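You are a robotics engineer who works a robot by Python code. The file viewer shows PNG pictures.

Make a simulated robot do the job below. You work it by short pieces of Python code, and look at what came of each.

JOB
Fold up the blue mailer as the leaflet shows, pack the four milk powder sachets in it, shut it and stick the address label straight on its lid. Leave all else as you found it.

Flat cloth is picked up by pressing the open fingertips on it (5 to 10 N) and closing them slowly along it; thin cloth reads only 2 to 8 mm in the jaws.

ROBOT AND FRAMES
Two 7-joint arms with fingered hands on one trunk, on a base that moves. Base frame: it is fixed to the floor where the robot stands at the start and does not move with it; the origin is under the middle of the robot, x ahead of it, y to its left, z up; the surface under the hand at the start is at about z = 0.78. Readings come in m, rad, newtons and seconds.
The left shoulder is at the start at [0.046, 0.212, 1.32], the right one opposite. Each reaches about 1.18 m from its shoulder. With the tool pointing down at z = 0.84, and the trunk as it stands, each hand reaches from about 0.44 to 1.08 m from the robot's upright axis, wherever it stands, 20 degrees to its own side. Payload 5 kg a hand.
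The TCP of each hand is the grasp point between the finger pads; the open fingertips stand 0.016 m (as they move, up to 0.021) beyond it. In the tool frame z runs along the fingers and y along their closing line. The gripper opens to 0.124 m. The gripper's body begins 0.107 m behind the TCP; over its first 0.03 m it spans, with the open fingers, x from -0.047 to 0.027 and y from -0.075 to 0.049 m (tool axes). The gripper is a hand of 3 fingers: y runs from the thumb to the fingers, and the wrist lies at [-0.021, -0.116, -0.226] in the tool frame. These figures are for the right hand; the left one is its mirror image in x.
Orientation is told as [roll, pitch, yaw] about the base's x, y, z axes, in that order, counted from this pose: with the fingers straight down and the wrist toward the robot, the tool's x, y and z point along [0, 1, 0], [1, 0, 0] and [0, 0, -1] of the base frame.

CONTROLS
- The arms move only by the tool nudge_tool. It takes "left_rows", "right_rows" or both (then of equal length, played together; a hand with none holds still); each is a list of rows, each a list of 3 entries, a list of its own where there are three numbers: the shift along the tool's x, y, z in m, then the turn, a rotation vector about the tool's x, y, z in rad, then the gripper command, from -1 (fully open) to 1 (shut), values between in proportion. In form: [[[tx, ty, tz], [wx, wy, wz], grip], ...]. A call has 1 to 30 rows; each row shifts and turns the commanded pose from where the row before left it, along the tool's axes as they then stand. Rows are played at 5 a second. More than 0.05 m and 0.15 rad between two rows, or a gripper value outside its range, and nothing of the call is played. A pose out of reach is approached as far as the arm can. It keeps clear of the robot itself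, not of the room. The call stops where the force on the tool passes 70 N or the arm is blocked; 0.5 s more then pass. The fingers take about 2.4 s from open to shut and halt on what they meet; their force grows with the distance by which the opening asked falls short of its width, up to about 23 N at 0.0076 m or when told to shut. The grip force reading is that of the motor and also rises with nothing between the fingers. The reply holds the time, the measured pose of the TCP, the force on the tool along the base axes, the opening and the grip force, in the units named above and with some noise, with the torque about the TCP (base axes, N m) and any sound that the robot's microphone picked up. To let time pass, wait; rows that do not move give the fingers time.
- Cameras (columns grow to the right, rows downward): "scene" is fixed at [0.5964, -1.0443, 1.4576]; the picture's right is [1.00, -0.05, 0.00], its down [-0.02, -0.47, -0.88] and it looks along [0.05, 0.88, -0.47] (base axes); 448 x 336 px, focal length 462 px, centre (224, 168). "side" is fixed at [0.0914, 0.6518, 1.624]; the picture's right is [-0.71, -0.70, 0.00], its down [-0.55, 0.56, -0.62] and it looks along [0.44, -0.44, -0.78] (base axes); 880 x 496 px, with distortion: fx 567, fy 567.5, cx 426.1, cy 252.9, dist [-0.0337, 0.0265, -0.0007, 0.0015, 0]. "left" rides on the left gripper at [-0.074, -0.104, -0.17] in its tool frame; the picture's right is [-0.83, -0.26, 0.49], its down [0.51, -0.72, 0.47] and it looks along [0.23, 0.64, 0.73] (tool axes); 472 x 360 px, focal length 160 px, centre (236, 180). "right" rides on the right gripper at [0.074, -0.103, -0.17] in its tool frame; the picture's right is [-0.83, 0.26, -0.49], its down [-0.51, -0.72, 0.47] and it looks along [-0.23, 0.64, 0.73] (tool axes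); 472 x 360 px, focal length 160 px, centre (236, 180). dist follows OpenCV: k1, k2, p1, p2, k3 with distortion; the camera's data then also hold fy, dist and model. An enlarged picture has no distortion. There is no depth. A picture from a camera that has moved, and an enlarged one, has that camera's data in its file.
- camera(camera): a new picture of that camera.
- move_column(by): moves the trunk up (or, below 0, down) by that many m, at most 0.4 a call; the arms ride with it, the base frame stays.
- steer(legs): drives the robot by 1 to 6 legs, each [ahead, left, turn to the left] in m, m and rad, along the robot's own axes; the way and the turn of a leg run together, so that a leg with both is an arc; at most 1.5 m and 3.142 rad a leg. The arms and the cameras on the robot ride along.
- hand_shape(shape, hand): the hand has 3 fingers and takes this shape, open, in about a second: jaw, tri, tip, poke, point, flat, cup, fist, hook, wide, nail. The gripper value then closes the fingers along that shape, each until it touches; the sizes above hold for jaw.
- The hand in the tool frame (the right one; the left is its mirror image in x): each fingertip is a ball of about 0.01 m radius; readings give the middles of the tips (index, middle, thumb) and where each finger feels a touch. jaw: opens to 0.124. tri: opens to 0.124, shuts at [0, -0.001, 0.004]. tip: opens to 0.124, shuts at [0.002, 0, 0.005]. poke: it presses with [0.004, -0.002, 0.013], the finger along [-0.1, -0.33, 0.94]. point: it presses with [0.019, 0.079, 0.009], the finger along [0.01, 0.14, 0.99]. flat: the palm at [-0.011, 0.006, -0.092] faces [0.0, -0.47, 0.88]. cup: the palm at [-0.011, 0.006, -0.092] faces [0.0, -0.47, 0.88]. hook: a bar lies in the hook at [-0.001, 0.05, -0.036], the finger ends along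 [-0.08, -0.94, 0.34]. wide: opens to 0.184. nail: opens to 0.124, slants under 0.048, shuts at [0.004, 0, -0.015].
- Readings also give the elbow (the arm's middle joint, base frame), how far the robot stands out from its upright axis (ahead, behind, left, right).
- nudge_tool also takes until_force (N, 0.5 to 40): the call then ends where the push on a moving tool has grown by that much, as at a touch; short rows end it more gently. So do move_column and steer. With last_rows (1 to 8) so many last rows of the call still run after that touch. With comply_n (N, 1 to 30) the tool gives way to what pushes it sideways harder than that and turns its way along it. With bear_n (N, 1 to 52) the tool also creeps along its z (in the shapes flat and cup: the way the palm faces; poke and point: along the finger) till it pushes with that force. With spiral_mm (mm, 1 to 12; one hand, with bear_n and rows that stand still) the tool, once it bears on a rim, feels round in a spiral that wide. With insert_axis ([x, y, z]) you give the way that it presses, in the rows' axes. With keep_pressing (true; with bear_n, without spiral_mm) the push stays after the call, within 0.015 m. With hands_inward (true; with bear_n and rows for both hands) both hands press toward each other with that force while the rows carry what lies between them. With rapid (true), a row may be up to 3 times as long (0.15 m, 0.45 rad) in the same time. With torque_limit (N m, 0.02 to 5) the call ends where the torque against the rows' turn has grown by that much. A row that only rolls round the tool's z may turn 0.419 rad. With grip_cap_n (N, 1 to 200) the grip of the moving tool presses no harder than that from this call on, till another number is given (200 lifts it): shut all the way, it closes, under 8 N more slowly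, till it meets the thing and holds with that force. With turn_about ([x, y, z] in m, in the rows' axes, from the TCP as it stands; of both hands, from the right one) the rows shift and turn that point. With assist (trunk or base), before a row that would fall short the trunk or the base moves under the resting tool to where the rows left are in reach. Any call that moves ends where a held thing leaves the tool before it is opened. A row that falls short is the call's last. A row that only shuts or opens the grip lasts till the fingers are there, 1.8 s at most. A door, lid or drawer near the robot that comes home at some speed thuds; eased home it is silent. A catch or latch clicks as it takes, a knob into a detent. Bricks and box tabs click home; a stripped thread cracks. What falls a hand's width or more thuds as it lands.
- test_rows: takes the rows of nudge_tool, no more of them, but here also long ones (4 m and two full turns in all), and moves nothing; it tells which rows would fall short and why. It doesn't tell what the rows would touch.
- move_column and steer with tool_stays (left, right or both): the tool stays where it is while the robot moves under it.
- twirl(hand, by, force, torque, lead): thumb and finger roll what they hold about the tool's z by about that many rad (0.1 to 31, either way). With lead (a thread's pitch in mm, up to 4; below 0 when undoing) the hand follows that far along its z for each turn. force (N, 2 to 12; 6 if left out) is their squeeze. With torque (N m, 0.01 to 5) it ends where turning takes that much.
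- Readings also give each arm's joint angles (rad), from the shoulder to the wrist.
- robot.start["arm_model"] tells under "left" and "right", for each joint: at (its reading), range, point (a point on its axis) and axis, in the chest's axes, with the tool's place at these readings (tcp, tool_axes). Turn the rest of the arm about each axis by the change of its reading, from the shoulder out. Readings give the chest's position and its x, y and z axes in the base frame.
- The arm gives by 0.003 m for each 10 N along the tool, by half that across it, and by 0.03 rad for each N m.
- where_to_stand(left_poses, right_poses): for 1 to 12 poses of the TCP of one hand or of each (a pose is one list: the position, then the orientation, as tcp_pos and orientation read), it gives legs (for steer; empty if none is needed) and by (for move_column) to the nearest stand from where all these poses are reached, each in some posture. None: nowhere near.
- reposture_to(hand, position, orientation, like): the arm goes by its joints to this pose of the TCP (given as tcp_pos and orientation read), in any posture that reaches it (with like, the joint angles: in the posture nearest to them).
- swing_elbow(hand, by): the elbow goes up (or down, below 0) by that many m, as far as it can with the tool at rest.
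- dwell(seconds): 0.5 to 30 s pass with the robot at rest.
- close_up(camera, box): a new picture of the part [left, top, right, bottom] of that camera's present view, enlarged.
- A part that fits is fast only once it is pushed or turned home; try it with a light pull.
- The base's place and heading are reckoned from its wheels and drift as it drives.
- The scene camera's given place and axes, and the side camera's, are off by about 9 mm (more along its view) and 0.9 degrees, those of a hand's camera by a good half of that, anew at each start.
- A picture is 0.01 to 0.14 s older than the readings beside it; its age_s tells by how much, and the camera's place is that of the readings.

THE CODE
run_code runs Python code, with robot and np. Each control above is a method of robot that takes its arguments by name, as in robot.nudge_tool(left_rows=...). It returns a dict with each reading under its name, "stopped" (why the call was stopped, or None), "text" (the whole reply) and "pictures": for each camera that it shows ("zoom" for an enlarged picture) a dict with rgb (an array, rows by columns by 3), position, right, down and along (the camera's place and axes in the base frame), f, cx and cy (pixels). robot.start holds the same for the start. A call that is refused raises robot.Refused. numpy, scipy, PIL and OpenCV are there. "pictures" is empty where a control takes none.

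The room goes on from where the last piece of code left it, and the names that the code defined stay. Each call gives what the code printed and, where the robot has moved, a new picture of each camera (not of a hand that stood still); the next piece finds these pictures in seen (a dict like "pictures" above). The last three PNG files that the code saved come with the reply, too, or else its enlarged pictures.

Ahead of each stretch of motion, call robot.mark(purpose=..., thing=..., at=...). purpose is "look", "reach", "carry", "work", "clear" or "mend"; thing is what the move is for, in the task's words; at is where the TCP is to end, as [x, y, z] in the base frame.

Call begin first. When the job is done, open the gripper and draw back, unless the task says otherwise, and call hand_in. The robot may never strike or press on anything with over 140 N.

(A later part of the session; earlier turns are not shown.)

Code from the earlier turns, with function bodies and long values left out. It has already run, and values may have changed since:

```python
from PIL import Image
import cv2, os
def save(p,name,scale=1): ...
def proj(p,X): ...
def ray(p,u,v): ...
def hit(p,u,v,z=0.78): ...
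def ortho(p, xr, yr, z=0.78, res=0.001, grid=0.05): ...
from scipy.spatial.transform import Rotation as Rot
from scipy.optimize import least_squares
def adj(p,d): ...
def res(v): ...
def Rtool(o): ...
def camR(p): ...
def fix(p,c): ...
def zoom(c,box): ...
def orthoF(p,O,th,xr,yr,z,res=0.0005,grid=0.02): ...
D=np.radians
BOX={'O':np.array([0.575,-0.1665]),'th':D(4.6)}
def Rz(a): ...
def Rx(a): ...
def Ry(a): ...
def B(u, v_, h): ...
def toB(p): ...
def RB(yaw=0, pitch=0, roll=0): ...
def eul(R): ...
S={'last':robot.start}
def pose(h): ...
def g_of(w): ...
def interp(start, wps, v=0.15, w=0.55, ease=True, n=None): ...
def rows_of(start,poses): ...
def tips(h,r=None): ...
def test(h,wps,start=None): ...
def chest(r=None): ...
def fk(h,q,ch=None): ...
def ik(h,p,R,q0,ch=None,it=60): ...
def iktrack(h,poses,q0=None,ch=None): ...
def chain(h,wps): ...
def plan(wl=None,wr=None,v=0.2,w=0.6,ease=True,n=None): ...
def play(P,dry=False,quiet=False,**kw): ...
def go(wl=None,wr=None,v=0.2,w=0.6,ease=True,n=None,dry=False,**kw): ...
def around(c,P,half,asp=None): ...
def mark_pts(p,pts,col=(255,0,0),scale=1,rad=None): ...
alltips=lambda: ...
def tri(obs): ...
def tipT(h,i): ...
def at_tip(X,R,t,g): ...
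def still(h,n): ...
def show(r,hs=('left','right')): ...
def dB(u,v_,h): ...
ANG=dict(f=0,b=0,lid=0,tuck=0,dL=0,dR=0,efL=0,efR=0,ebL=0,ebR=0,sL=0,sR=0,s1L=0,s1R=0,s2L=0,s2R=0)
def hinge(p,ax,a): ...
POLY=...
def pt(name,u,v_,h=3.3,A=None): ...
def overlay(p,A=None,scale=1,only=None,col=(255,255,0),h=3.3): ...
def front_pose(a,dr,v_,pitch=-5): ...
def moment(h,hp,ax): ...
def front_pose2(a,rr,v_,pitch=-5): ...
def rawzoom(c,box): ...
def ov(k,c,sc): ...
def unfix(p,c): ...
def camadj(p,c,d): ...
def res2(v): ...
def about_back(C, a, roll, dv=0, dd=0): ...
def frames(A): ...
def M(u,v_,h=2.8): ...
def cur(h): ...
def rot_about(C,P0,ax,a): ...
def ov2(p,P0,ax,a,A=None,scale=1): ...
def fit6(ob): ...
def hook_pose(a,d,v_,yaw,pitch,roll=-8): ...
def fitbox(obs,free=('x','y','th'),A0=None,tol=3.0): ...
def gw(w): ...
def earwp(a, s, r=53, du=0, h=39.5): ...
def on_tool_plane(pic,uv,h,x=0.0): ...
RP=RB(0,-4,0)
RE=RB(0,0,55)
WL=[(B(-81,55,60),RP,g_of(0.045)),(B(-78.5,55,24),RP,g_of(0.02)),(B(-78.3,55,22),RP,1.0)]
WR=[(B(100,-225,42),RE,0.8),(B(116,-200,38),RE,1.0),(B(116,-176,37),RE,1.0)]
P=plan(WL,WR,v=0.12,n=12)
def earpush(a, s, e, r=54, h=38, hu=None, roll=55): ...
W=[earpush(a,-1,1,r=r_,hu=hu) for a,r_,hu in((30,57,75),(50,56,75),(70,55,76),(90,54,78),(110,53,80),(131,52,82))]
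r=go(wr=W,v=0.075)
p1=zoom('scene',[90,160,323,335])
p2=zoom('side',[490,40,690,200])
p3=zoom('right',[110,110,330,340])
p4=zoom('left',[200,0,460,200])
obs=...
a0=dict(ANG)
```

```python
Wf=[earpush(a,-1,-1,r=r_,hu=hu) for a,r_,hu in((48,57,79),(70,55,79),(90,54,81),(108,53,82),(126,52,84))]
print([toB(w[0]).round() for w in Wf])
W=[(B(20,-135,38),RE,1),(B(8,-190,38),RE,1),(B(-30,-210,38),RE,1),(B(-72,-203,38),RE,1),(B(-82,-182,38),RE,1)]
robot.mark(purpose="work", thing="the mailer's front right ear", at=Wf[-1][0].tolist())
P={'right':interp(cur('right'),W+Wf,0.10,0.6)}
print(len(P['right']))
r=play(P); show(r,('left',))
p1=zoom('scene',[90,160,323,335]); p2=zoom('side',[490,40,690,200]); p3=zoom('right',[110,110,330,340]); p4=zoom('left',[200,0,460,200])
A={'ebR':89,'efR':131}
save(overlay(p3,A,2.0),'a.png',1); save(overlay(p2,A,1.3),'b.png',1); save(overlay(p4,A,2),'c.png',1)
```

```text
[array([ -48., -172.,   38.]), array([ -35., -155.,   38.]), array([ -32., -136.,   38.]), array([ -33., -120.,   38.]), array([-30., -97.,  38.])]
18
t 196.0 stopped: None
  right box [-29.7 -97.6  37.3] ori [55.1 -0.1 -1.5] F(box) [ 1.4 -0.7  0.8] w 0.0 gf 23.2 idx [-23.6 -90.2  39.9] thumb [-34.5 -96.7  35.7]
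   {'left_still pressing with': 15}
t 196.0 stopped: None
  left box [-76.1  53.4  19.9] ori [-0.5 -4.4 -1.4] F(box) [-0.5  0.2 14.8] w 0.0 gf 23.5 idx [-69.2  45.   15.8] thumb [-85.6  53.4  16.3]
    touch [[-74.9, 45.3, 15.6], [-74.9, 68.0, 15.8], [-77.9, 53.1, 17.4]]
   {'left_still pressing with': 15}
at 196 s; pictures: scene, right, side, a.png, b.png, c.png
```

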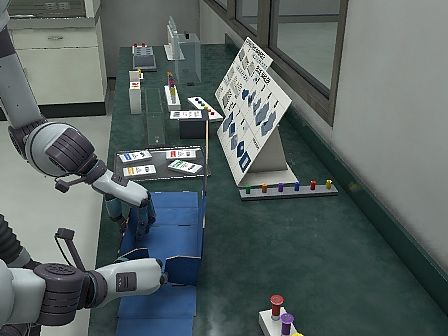

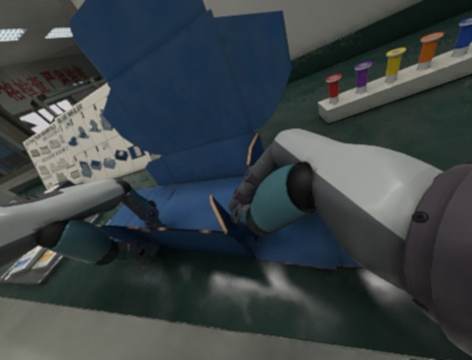

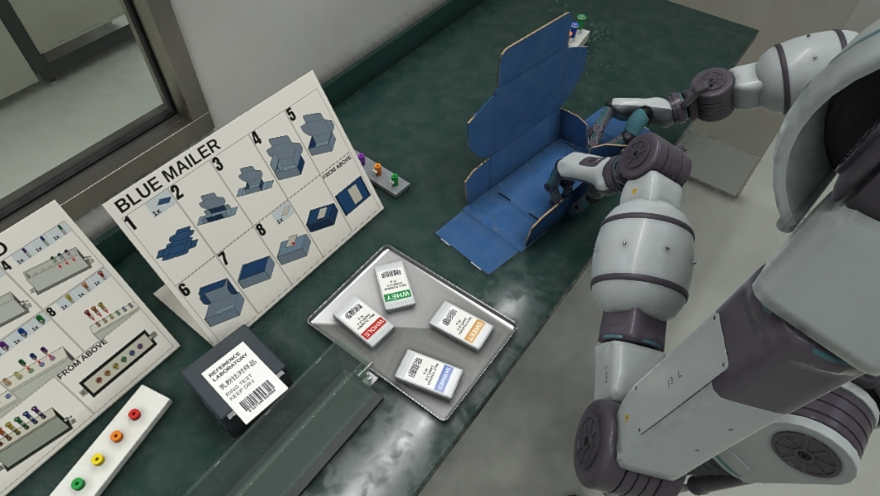

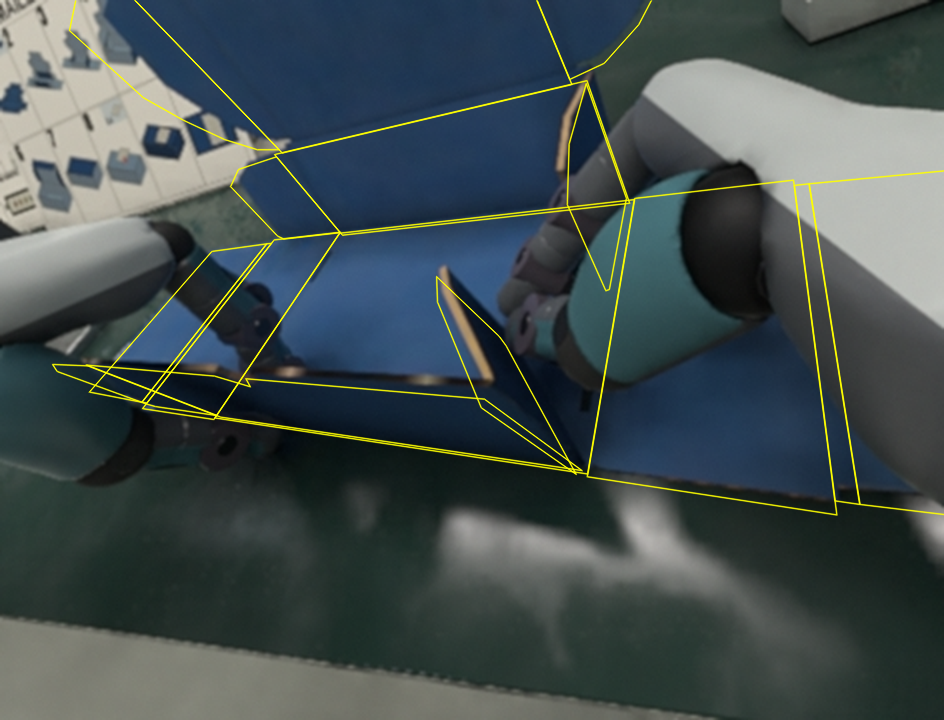

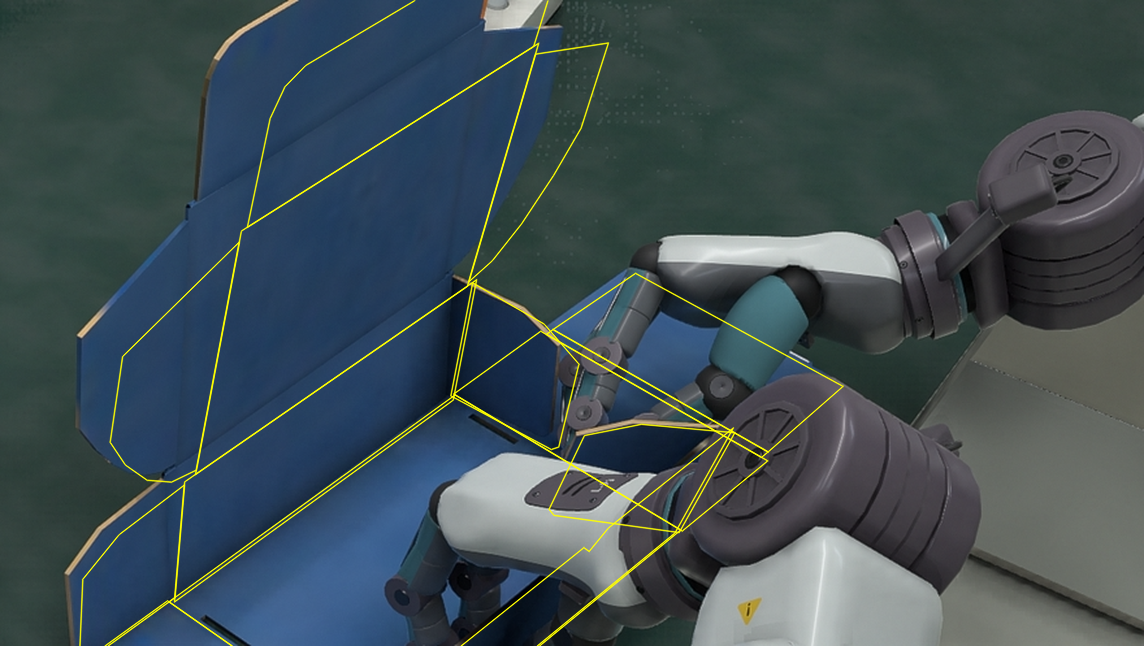

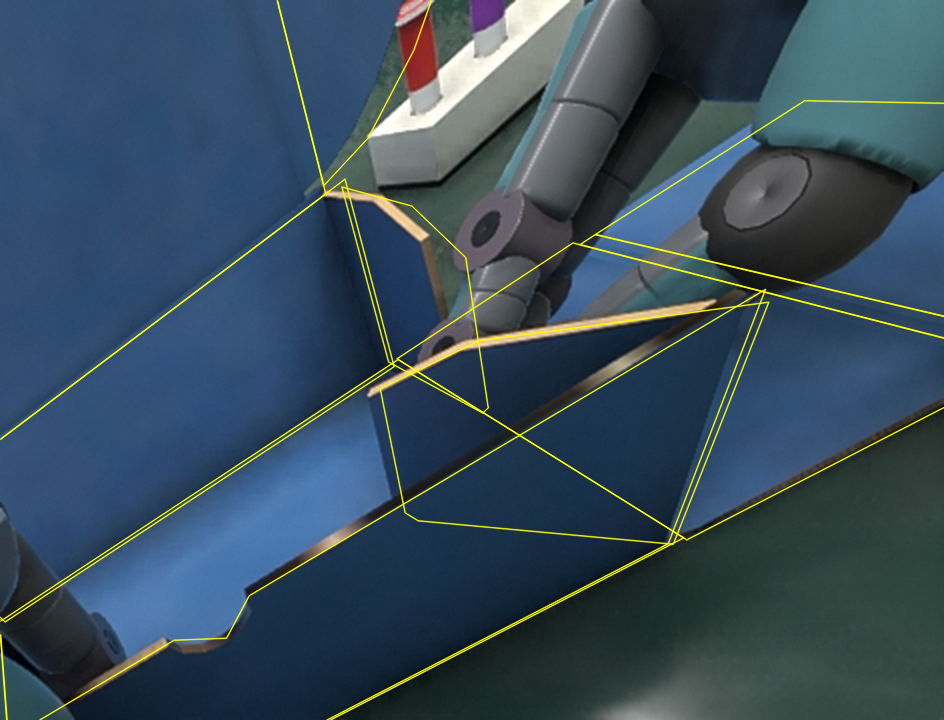

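```python
IT={'right':np.array([8.4,37.5,5])/1000,'left':np.array([-8.4,37.5,5])/1000}
def Rw(s,phi): return RB(-90*s,-phi,0)
def fingwp(s,w_,h_,phi,op=55,u=0):
    # TCP waypoint that puts the fingertips (mid of index and middle) at outward distance w_, height h_
    R=Rw(s,phi); t=np.array([3.3*s,10+op/2,5])/1000
    return (B(u,s*w_,h_)-R@t,R,g_of(op/1000))
def wingpt(a,t1,t2,r_,off=10.5):
    p=np.array([120.6,1.6]); e=lambda x:np.array([np.cos(D(x)),np.sin(D(x))])
    p=p+81.9*e(a)+6.5*e(a+t1); x=a+t1+t2
    return p+r_*e(x)+off*e(x-90)
HL0=(pose('left')[0].copy(),cur('left')[1].copy(),1.0)
g55=g_of(0.055)
WR=[(B(-33,-140,40),RE,1),(B(-25,-215,50),Rot.from_matrix(RE).__mul__(Rot.from_rotvec([0,0,-0.6])).as_matrix(),0.6),fingwp(-1,306,68,45)]
PR=interp(cur('right'),WR,0.16,0.62)
PL=[cur('left')]*len(PR)
roll=[rot_about(HL0,(0,120.6,0),(1,0,0),-a) for a in (1,3,6,9,12,14,15,15)]
PR2=[PR[-1]]*5+interp(PR[-1],[fingwp(-1,272,68,45)],n=5)
P={'left':PL[:-2]+roll+[roll[-1]]*4,'right':PR+PR2}
print(len(P['left']),len(P['right']))
play(P,dry=True)
for q,e in iktrack('right',P['right'])[::4]: print(np.round(q,2),round(e,4))
print(toB(WR[-1][0]),toB(roll[-1][0]))
```

```text
27 27
rows 27 ['every row is in reach', 'left fingertips at the last pose, as now bent (base frame): [[0.433, -0.097, 0.811], [0.434, -0.075, 0.806], [0.416, -0.089, 0.81]]']
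[-0.02  1.12 -0.49  1.89  2.25 -0.22 -0.33] 0.0
[-0.17  0.93 -0.1   1.7   2.36 -0.68 -0.77] 0.0
[-0.01  0.83 -0.03  1.44  2.4  -1.15 -1.21] 0.0
[ 0.21  0.83 -0.08  1.17  2.34 -1.56 -1.59] 0.0
[ 0.4   0.82 -0.15  0.96  2.22 -1.84 -1.92] 0.0
[ 0.4   0.82 -0.15  0.96  2.22 -1.84 -1.92] 0.0
[ 0.37  0.82 -0.15  1.03  2.23 -1.79 -1.89] 0.0002
[  -3.3        -336.0520382    45.01902961] [-76.14475889  60.82005725  36.61998337]
at 196 s; pictures: scene, side
```

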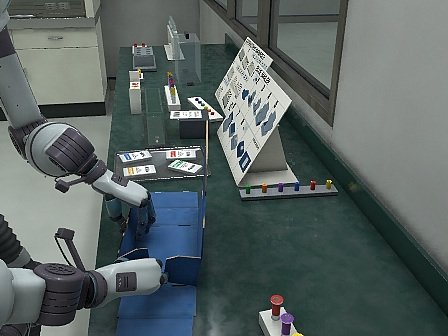

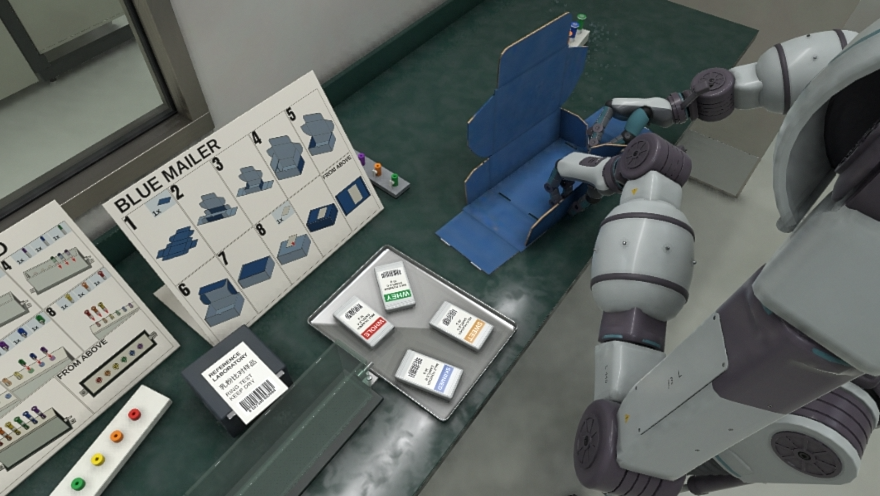

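```python
robot.mark(purpose="reach", thing="the mailer's right side flap, from below", at=WR[-1][0].tolist())
P={'left':PL[:-2]+roll,'right':PR+[PR[-1]]*6}
r=play(P)
print(r['right_elbow'],r['right_joint angles'])
def rolled(pic,A,a,s,scale):
    # overlay with the box rolled about its far floor edge
    T=frames({**ANG,**A}); Q=hinge((0,-s*120.6,0),(1,0,0),s*a)
    im=np.array(Image.fromarray(pic['rgb']).resize((int(pic['rgb'].shape[1]*scale),int(pic['rgb'].shape[0]*scale)),Image.LANCZOS))
    for n,poly in POLY.items():
        X=np.array([B(*(Q@T[n]@np.array([x,y,3.3,1.]))[:3]) for x,y in poly])
        if ((X-pic['position'])@pic['along']).min()<0.02: continue
        cv2.polylines(im,[(proj(pic,X)*scale*16).astype(np.int32)],True,(255,255,0),1,cv2.LINE_AA,4)
    return im
ANG.update(efR=86,ebR=89)
p1=zoom('scene',[90,160,323,335]); p2=zoom('side',[440,20,700,280]); p3=zoom('right',[110,110,380,340])
save(rolled(p1,{},15,-1,2),'a.png'); save(rolled(p2,{'sL':15},15,-1,1.3),'b.png'); save(rolled(p3,{},15,-1,2),'c.png')
```

```text
t 202.0 stopped: None
  left box [-77.8  62.8  32.9] ori [-14.7  -4.   -0.6] F(box) [-0.5 -0.9 -0.2] w 0.0 gf 22.5 idx [-70.9  53.6  31. ] thumb [-87.3  62.   29.4]
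    touch [[-76.3, 54.0, 30.0], [-76.0, 76.5, 25.8], [-79.2, 62.4, 30.1]]
  right box [  -2.6 -335.3   49. ] ori [ -0.1 -44.9  88.3] F(box) [-0.3  2.4 13.7] w 0.1096 gf 0.1 idx [ -10.2 -295.9   80.6] thumb [  -2.  -369.3   11.6]
    touch [None, None, [-8.4, -363.7, -0.4]]
[0.1198, -0.5603, 1.0537] [0.398, 0.831, -0.145, 0.979, 2.227, -1.833, -1.909]
at 204 s; pictures: scene, right, left, side, a.png, b.png, c.png
```

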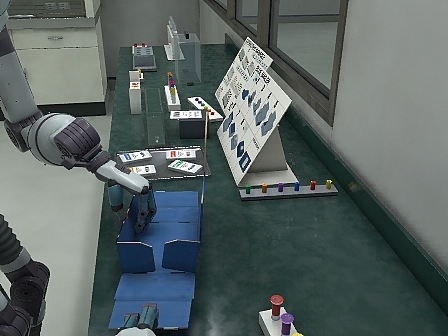

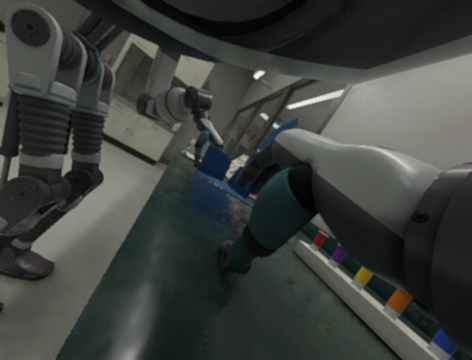

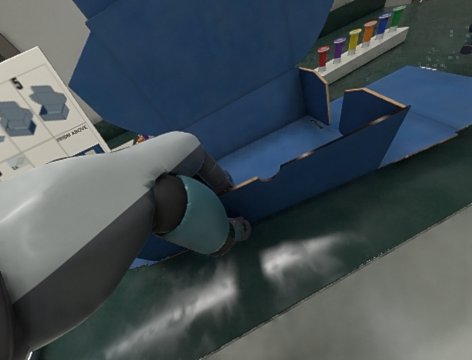

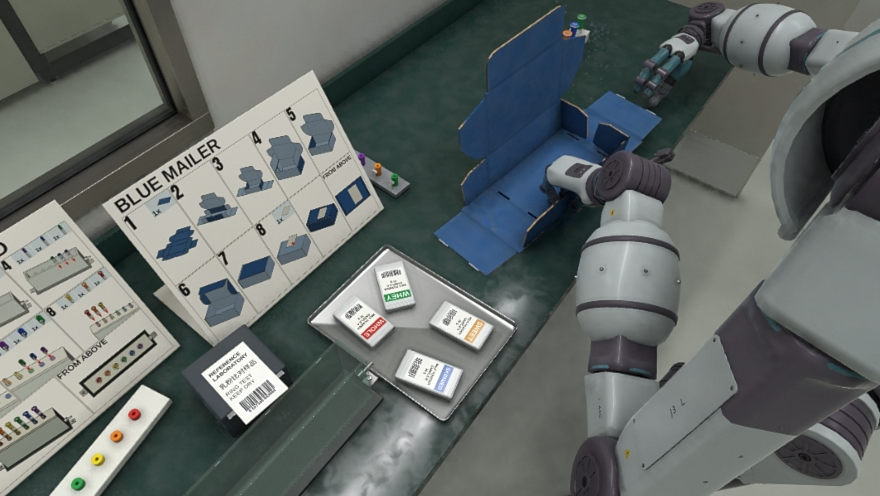

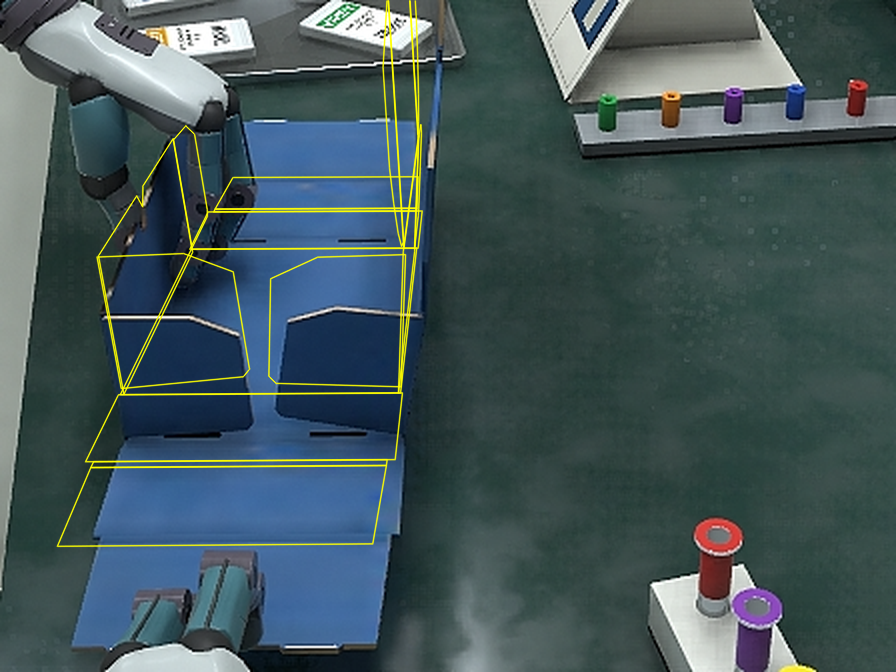

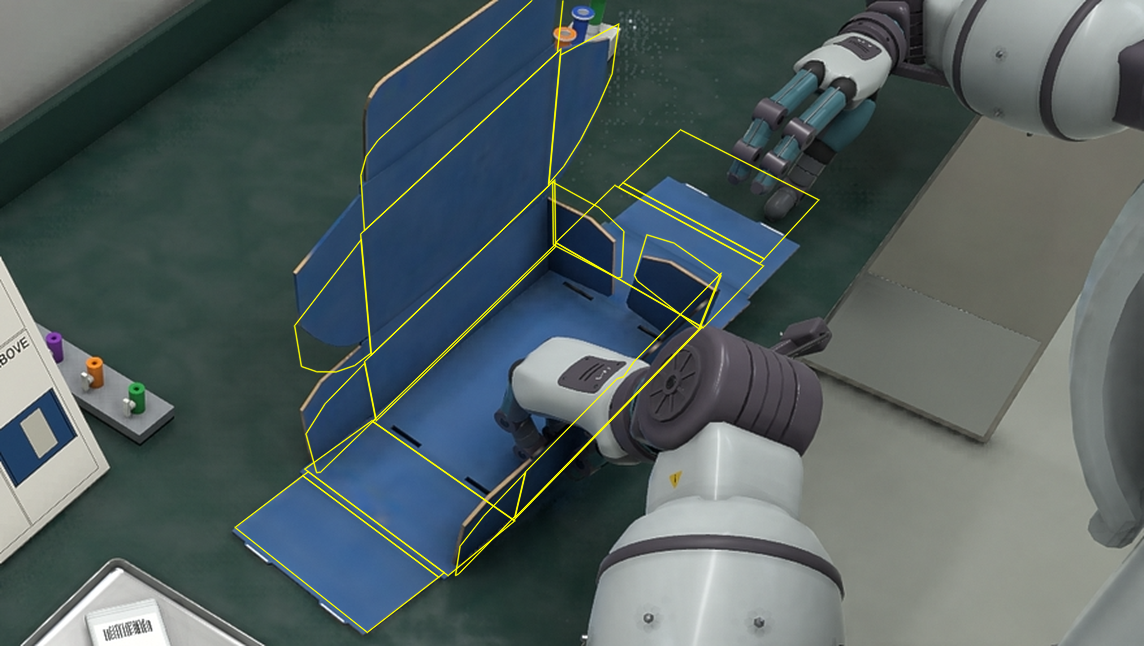

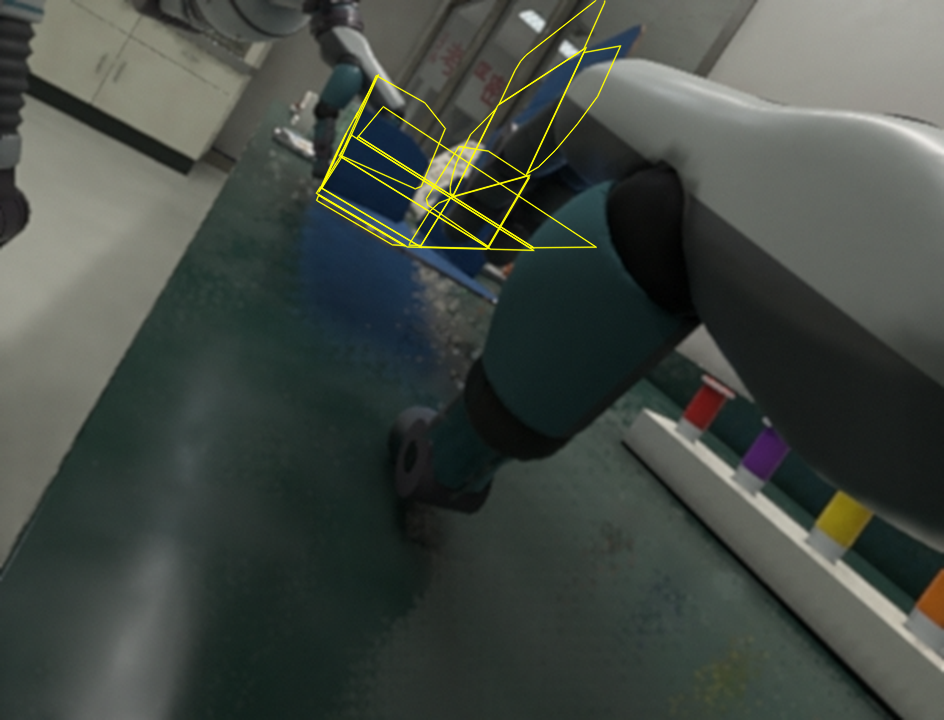

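```python
print(np.array(S['last']['right_fingertips'])*1000, S['last']['left_wrist_torque'])
```

```text
[[  7.6  50.2   5.4]
 [-16.1  50.3   4.8]
 [ -0.6 -50.5   2.5]] [0.25, -0.05, -0.02]
at 204 s; pictures: none, as the robot has not moved
```

```python
def fitG(obs,free=(),A0=None,dof=(0,1,2,3,4,5)):
    A={**ANG,**(A0 or {})}; nd=len(dof)
    def mk(x):
        y=np.zeros(6); y[list(dof)]=x[:nd]
        G=np.eye(4); G[:3,:3]=Rot.from_rotvec(D(y[3:])).as_matrix(); G[:3,3]=y[:3]
        return G,{**A,**dict(zip(free,x[nd:]))},y
    def f(x):
        G,a,_=mk(x); T=frames(a); out=[]
        for p,sc_,n,X,uv in obs:
            Xw=B(*(G@T[n]@np.r_[X,1.])[:3]); out+=list((proj(p,Xw)-np.array(uv)/sc_)*((Xw-p['position'])@p['along'])/p['f']*1000)
        return out
    s=least_squares(f,np.r_[np.zeros(nd),[A[k] for k in free]],loss='soft_l1'); G,a,y=mk(s.x)
    print('pose',y.round(1),{k:round(float(a[k]),1) for k in free},'rms',np.sqrt(np.mean(s.fun**2)).round(2),'max',np.abs(s.fun).max().round(1),np.abs(s.fun).argmax()//2)
    return G,a
def ovG(pic,G,A,scale,h=3.3):
    T=frames({**ANG,**A})
    im=np.array(Image.fromarray(pic['rgb']).resize((int(pic['rgb'].shape[1]*scale),int(pic['rgb'].shape[0]*scale)),Image.LANCZOS))
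    for n,poly in POLY.items():
        X=np.array([B(*(G@T[n]@np.array([x,y,h,1.]))[:3]) for x,y in poly])
        if ((X-pic['position'])@pic['along']).min()<0.02: continue
        cv2.polylines(im,[(proj(pic,X)*scale*16).astype(np.int32)],True,(255,255,0),1,cv2.LINE_AA,4)
    return im
obs=[(p1,2,'s2R',M(-71,-287),(73,646)),(p1,2,'s2R',M(71,-287),(378,647)),(p1,2,'floor',M(-40,-114),(192,436)),(p1,2,'floor',M(40,-114),(338,434)),(p1,2,'floor',M(40,114),(362,241)),
(p1,2,'efR',M(-139,-189,1.6),(239,334)),(p1,2,'f',M(-156,-117,1.6),(103,317)),(p1,2,'ebR',M(139,-189,1.6),(288,322)),(p1,2,'b',M(156,-117,1.6),(420,316)),
(p2,1.3,'s2R',M(71,-287),(668,177)),(p2,1.3,'s2R',M(-71,-287),(799,244)),(p2,1.3,'floor',M(40,-114),(578,291)),(p2,1.3,'floor',M(40,114),(407,437)),(p2,1.3,'s2L',M(71,287),(233,530)),(p2,1.3,'s2L',M(-71,287),(364,633)),
(p2,1.3,'dL',M(274,181,1.6),(295,273)),(p2,1.3,'ebL',M(139,189,1.6),(302,409)),(p2,1.3,'efL',M(-139,189,1.6),(462,531)),(p2,1.3,'ebR',M(139,-189,1.6),(614,240)),(p2,1.3,'efR',M(-139,-189,1.6),(644,255))]
G,A=fitG(obs,('f','b','lid','efR','ebR','sL','sR'))
T=frames(A)
for X in (M(-71,-287),M(71,-287)): print((G@T['s2R']@np.r_[X,1])[:3].round())
for X in ((-76,120,0),(76,120,0),(-76,-120,0),(76,-120,0)): print((G@np.r_[X,1])[:3].round(1))
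save(ovG(p1,G,A,2),'a.png'); save(ovG(p2,G,A,1.3),'b.png')
```

```text
pose [ 0.4  5.  18.8 -6.1  0.3  0.3] {'f': 84.6, 'b': 80.8, 'lid': 6.0, 'efR': 87.1, 'ebR': 91.9, 'sL': 4.7, 'sR': 0.7} rms 1.15 max 3.6 17
[ -70. -282.   55.]
[  73. -281.   54.]
[-76.1 124.    6.6]
[ 75.9 124.7   5.7]
[ -75.  -114.6   31.9]
[  77. -114.   31.]
at 204 s; pictures: a.png, b.png
```

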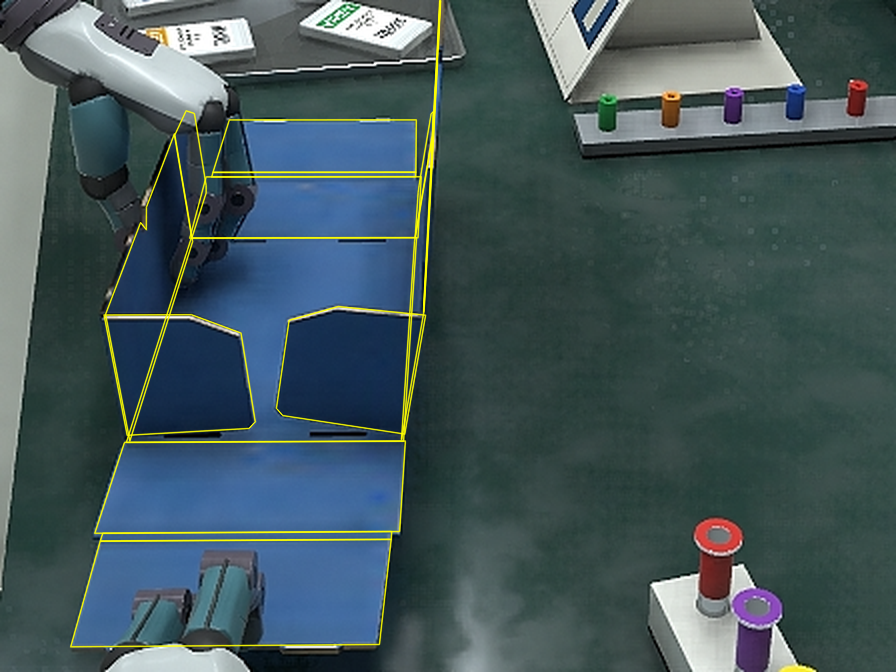

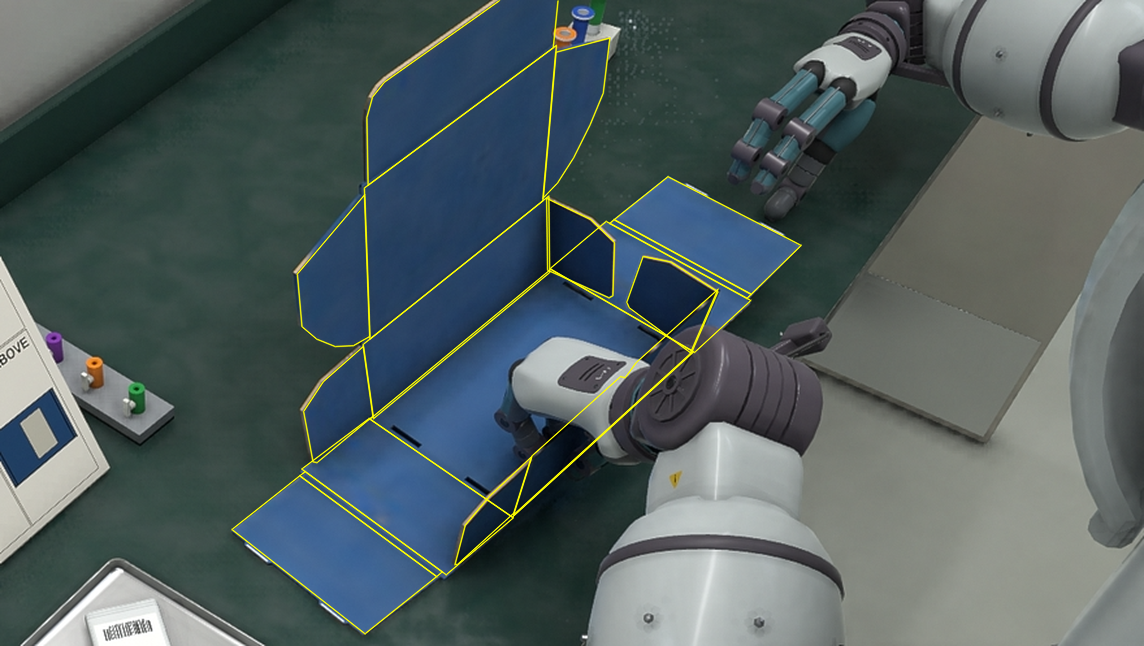

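```python
ANG.update({k:float(A[k]) for k in ('f','b','lid','efR','ebR')})
SHP={'right':'wide','left':'jaw'}
def gop(h,op): return gw(op) if SHP[h]=='wide' else g_of(op/1000)
def fingwp(s,w_,h_,phi,op=55,u=0):
    R=Rw(s,phi); t=np.array([3.3*s,9.5+op/2,5])/1000
    return (B(u,s*w_,h_)-R@t,R,gop('right' if s<0 else 'left',op))
c=cur('left'); c2=rot_about(c,toB(c[0]),(1,0,0),-3); c2=(c2[0]+dB(0,0,38),c2[1],1.0)
r=go([c2],[fingwp(-1,303,68,45)],n=7)
p1=zoom('scene',[90,140,323,315]); p2=zoom('side',[440,20,700,280])
G2=hinge(toB(c[0]),(1,0,0),-3)@G; G2[2,3]+=38
save(ovG(p1,G2,A,2),'a.png'); save(ovG(p2,G2,A,1.3),'b.png')
```

```text
t 208.7 stopped: None
  left box [-76.2  62.5  71.1] ori [-17.9  -3.8  -0.3] F(box) [-0.2 -0.5 -0.5] w 0.0 gf 22.8 idx [-69.4  49.7  70.8] thumb [-85.7  61.5  67.7]
    touch [[-76.2, 49.6, 70.1], [-72.8, 76.6, 58.5], [-77.8, 60.2, 67.7]]
  right box [  -5.3 -335.4   43.8] ori [ -0.1 -44.7  88.2] F(box) [-0.5  0.8 -0.2] w 0.055 gf 0.0 idx [ -13.7 -305.3   66.4] thumb [  -5.3 -359.7   13.9]
at 209 s; pictures: scene, right, left, side, a.png, b.png
```

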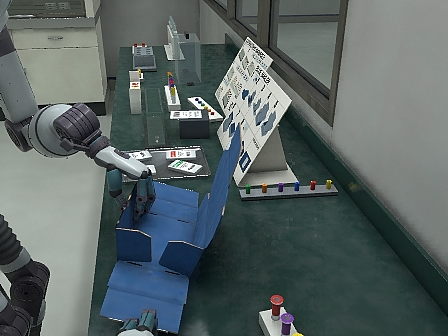

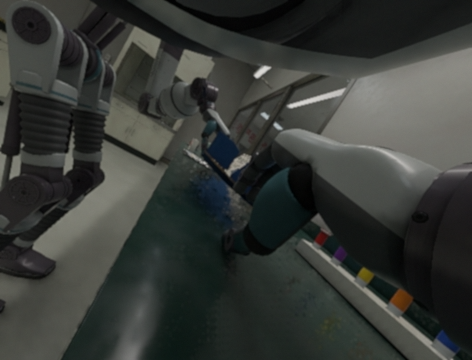

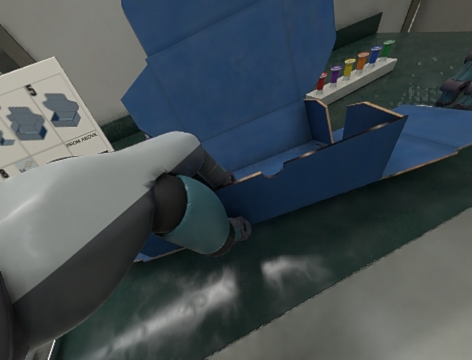

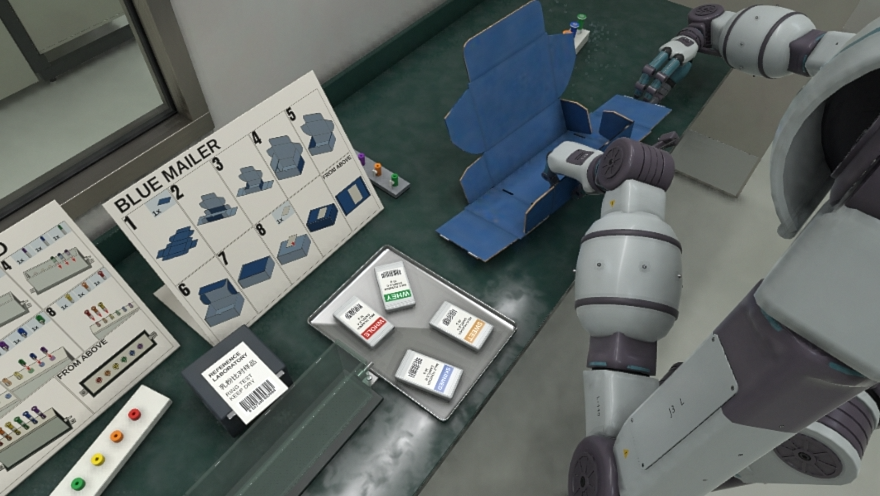

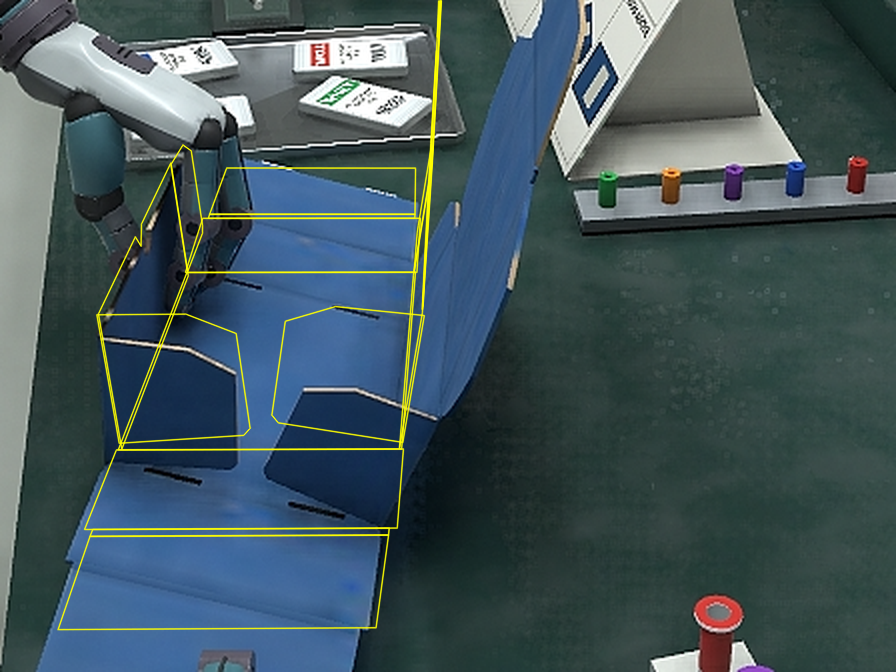

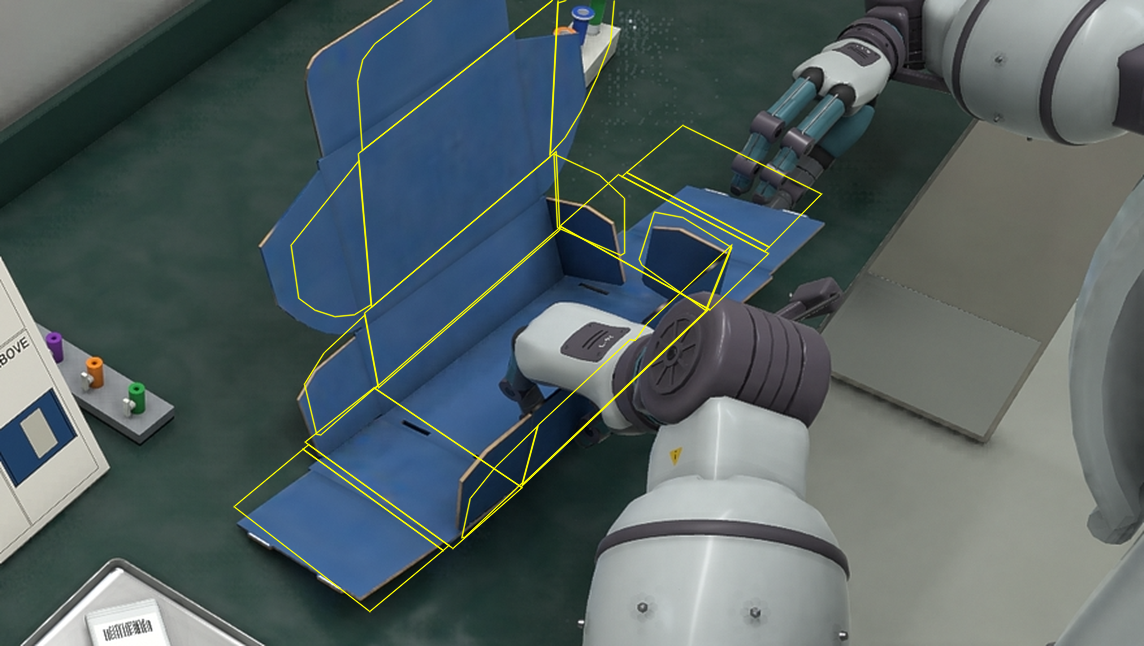

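```python
obs=[(p1,2,'floor',M(-40,-114),(173,476)),(p1,2,'floor',M(40,-114),(316,510)),(p1,2,'floor',M(40,114),(357,313)),
(p1,2,'efR',M(-139,-189,1.6),(235,374)),(p1,2,'f',M(-156,-117,1.6),(103,339)),(p1,2,'ebR',M(139,-189,1.6),(304,390)),(p1,2,'b',M(156,-117,1.6),(438,417)),(p1,2,'dR',M(274,-181,1.6),(512,288)),
(p2,1.3,'s2R',M(71,-287),(688,186)),(p2,1.3,'s2R',M(-71,-287),(824,223)),(p2,1.3,'floor',M(40,-114),(593,289)),(p2,1.3,'floor',M(40,114),(416,428)),(p2,1.3,'s2L',M(71,287),(237,523)),(p2,1.3,'s2L',M(-71,287),(361,599)),
(p2,1.3,'dL',M(274,181,1.6),(261,247)),(p2,1.3,'ebL',M(139,189,1.6),(298,398)),(p2,1.3,'efL',M(-139,189,1.6),(460,481)),(p2,1.3,'ebR',M(139,-189,1.6),(613,223)),(p2,1.3,'efR',M(-139,-189,1.6),(654,227))]
G,A=fitG(obs,('f','b','lid','efR','ebR','sL','sR'))
T=frames(A)
for X in (M(-71,-287),M(71,-287)): print((G@T['s2R']@np.r_[X,1])[:3].round())
for X in (M(-71,287),M(71,287)): print((G@T['s2L']@np.r_[X,1])[:3].round())
for X in ((-76,120,0),(76,120,0),(-76,-120,0),(76,-120,0)): print((G@np.r_[X,1])[:3].round(1))
Gi=np.linalg.inv(G)
for t in tips('left'): print('tip in box',(Gi@np.r_[toB(t),1])[:3].round(1))
print(np.array(S['last']['left_fingertips'])*1000)
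p4=zoom('left',[130,80,400,340])
save(ovG(p1,G,A,2),'a.png'); save(ovG(p2,G,A,1.3),'b.png'); save(ovG(p4,G,A,2),'c.png')
```

```text
pose [-6.3  1.1 36.7 -5.1 15.2 -2.4] {'f': 77.5, 'b': 80.4, 'lid': 5.8, 'efR': 87.1, 'ebR': 92.5, 'sL': 3.0, 'sR': 0.4} rms 0.74 max 1.8 16
[ -82. -282.   86.]
[  55. -289.   49.]
[-64. 293.  40.]
[ 74. 285.   2.]
[-76.  124.6  45.2]
[ 70.5 116.6   5.8]
[ -83.1 -114.3   67.5]
[  63.5 -122.3   28.1]
tip in box [-72.3  43.3  20.2]
tip in box [-69.9  69.7  15.4]
tip in box [-87.8  54.8  13.9]
[[-12.1   6.5   4.7]
 [ 14.8   8.4   4.2]
 [  0.1  -9.7   2.9]]
at 209 s; pictures: a.png, b.png, c.png
```

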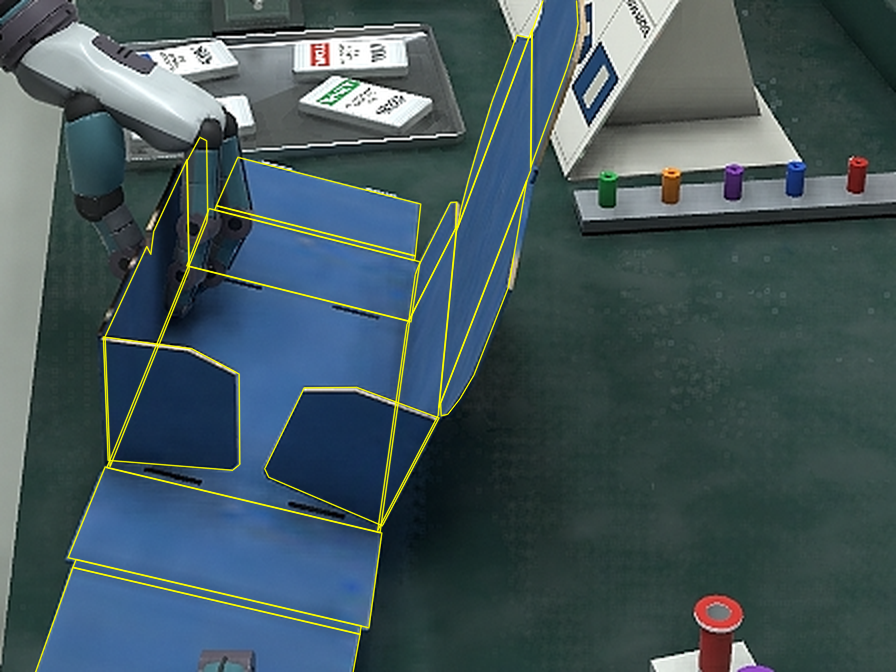

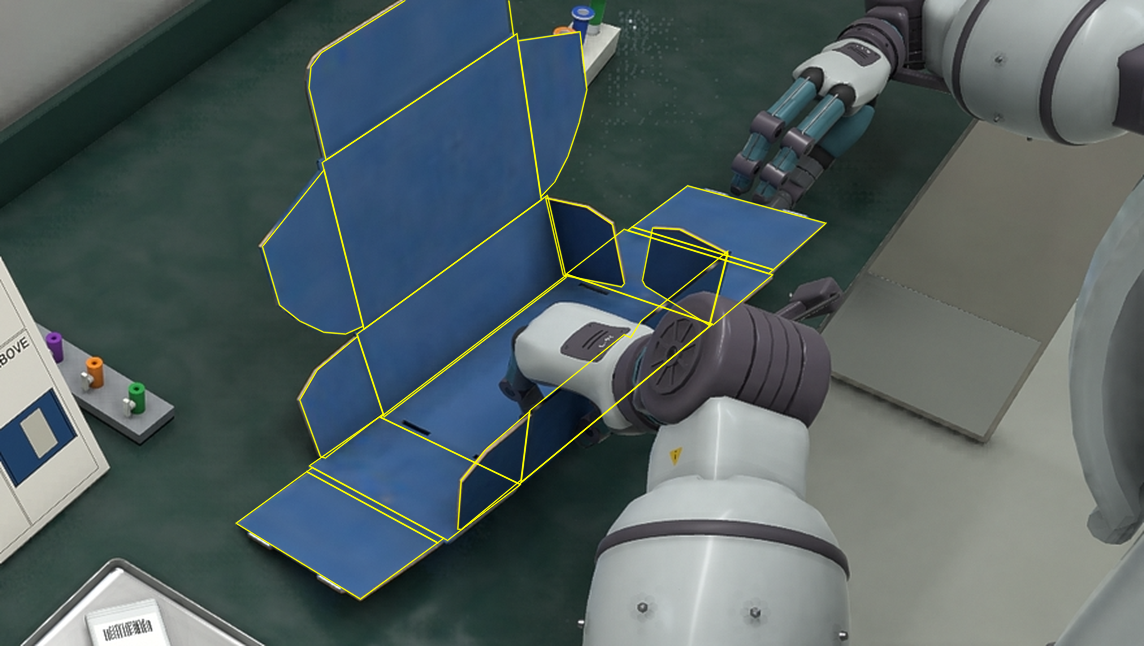

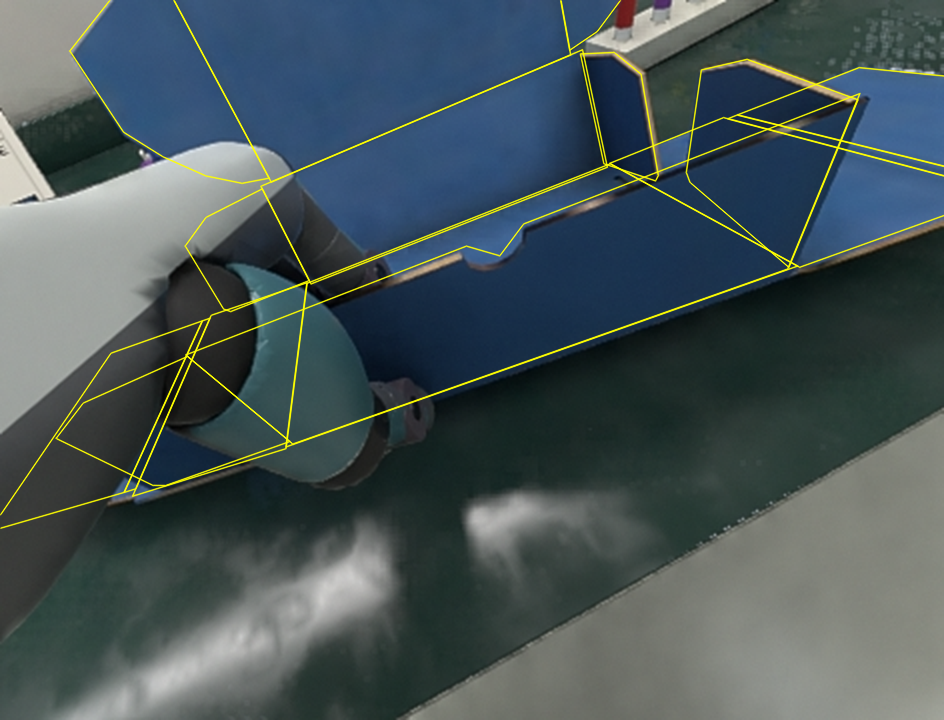

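```python
robot.mark(purpose="work", thing="the mailer's right side flap", at=fingwp(-1,250,78,45,40,-44)[0].tolist())
cl=cur('left')
P1=interp(cur('right'),[fingwp(-1,298,57,45,40,-44),fingwp(-1,286,56,45,40,-48)],n=6)
PRr=interp(P1[-1],[fingwp(-1,274,64,45,40,-47),fingwp(-1,261,71,45,40,-45),fingwp(-1,250,78,45,40,-43)],n=10)
RL0=RB(0,-4,-2)
PLl=interp(cl,[(B(-77,58,40),RB(0.5,-4,-13),1.0),(B(-77,55.5,25),RB(0,-4,-7),1.0),(B(-77,55,22),RL0,1.0)],n=10)
r=play({'left':[cl]*6+PLl,'right':P1+PRr})
if not r['stopped']:
    r=robot.nudge_tool(left_rows=still('left',4),bear_n=16,keep_pressing=True); show(r)
p1=zoom('scene',[90,160,323,335]); p2=zoom('side',[440,20,700,280]); p4=zoom('left',[200,0,470,220])
A={'sR':40}
save(overlay(p1,A,2),'a.png'); save(overlay(p2,A,1.3),'b.png'); save(overlay(p4,A,2),'c.png')
```

```text
t 212.4 stopped: None
  left box [-79.8  54.5  22.2] ori [-2.8 -4.1 -1.7] F(box) [-0.8  1.7 -0.2] w 0.0 gf 22.5 idx [-74.5  45.3  19.5] thumb [-90.4  54.5  17.5]
    touch [[-80.5, 45.9, 18.4], [-79.4, 70.3, 17.3], [-83.5, 54.0, 17.8]]
  right box [ -45.6 -273.1   60.6] ori [  0.5 -45.1  88.2] F(box) [-1.1 -1.4  0.3] w 0.0417 gf 0.0 idx [ -53.3 -248.6   78.9] thumb [ -45.8 -293.    35.6]
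    touch [None, [-29.4, -237.4, 88.4], None]
t 213.4 stopped: None
  left box [-78.2  52.2  19.5] ori [-2.9 -4.2 -1.9] F(box) [-3.4  3.6 15.8] w 0.0 gf 22.2 idx [-72.1  45.9  16.2] thumb [-90.   53.9  15. ]
    touch [[-78.2, 46.2, 15.7], [-78.2, 68.8, 14.6], [-81.9, 53.5, 15.7]]
  right box [ -46.5 -273.7   58.9] ori [  0.6 -45.3  88.1] F(box) [ 0.2 -1.2  0.9] w 0.0414 gf 0.1 idx [ -54.1 -249.3   77.3] thumb [ -46.7 -293.6   33.8]
    touch [None, [-30.4, -238.2, 87.1], None]
   {'left_mean force': [-3.01, 4.25, 12.76], 'left_still pressing with': 16, 'right_mean force': [0.32, -2.01, 0.71]}
at 213 s; pictures: scene, right, left, side, a.png, b.png, c.png
```

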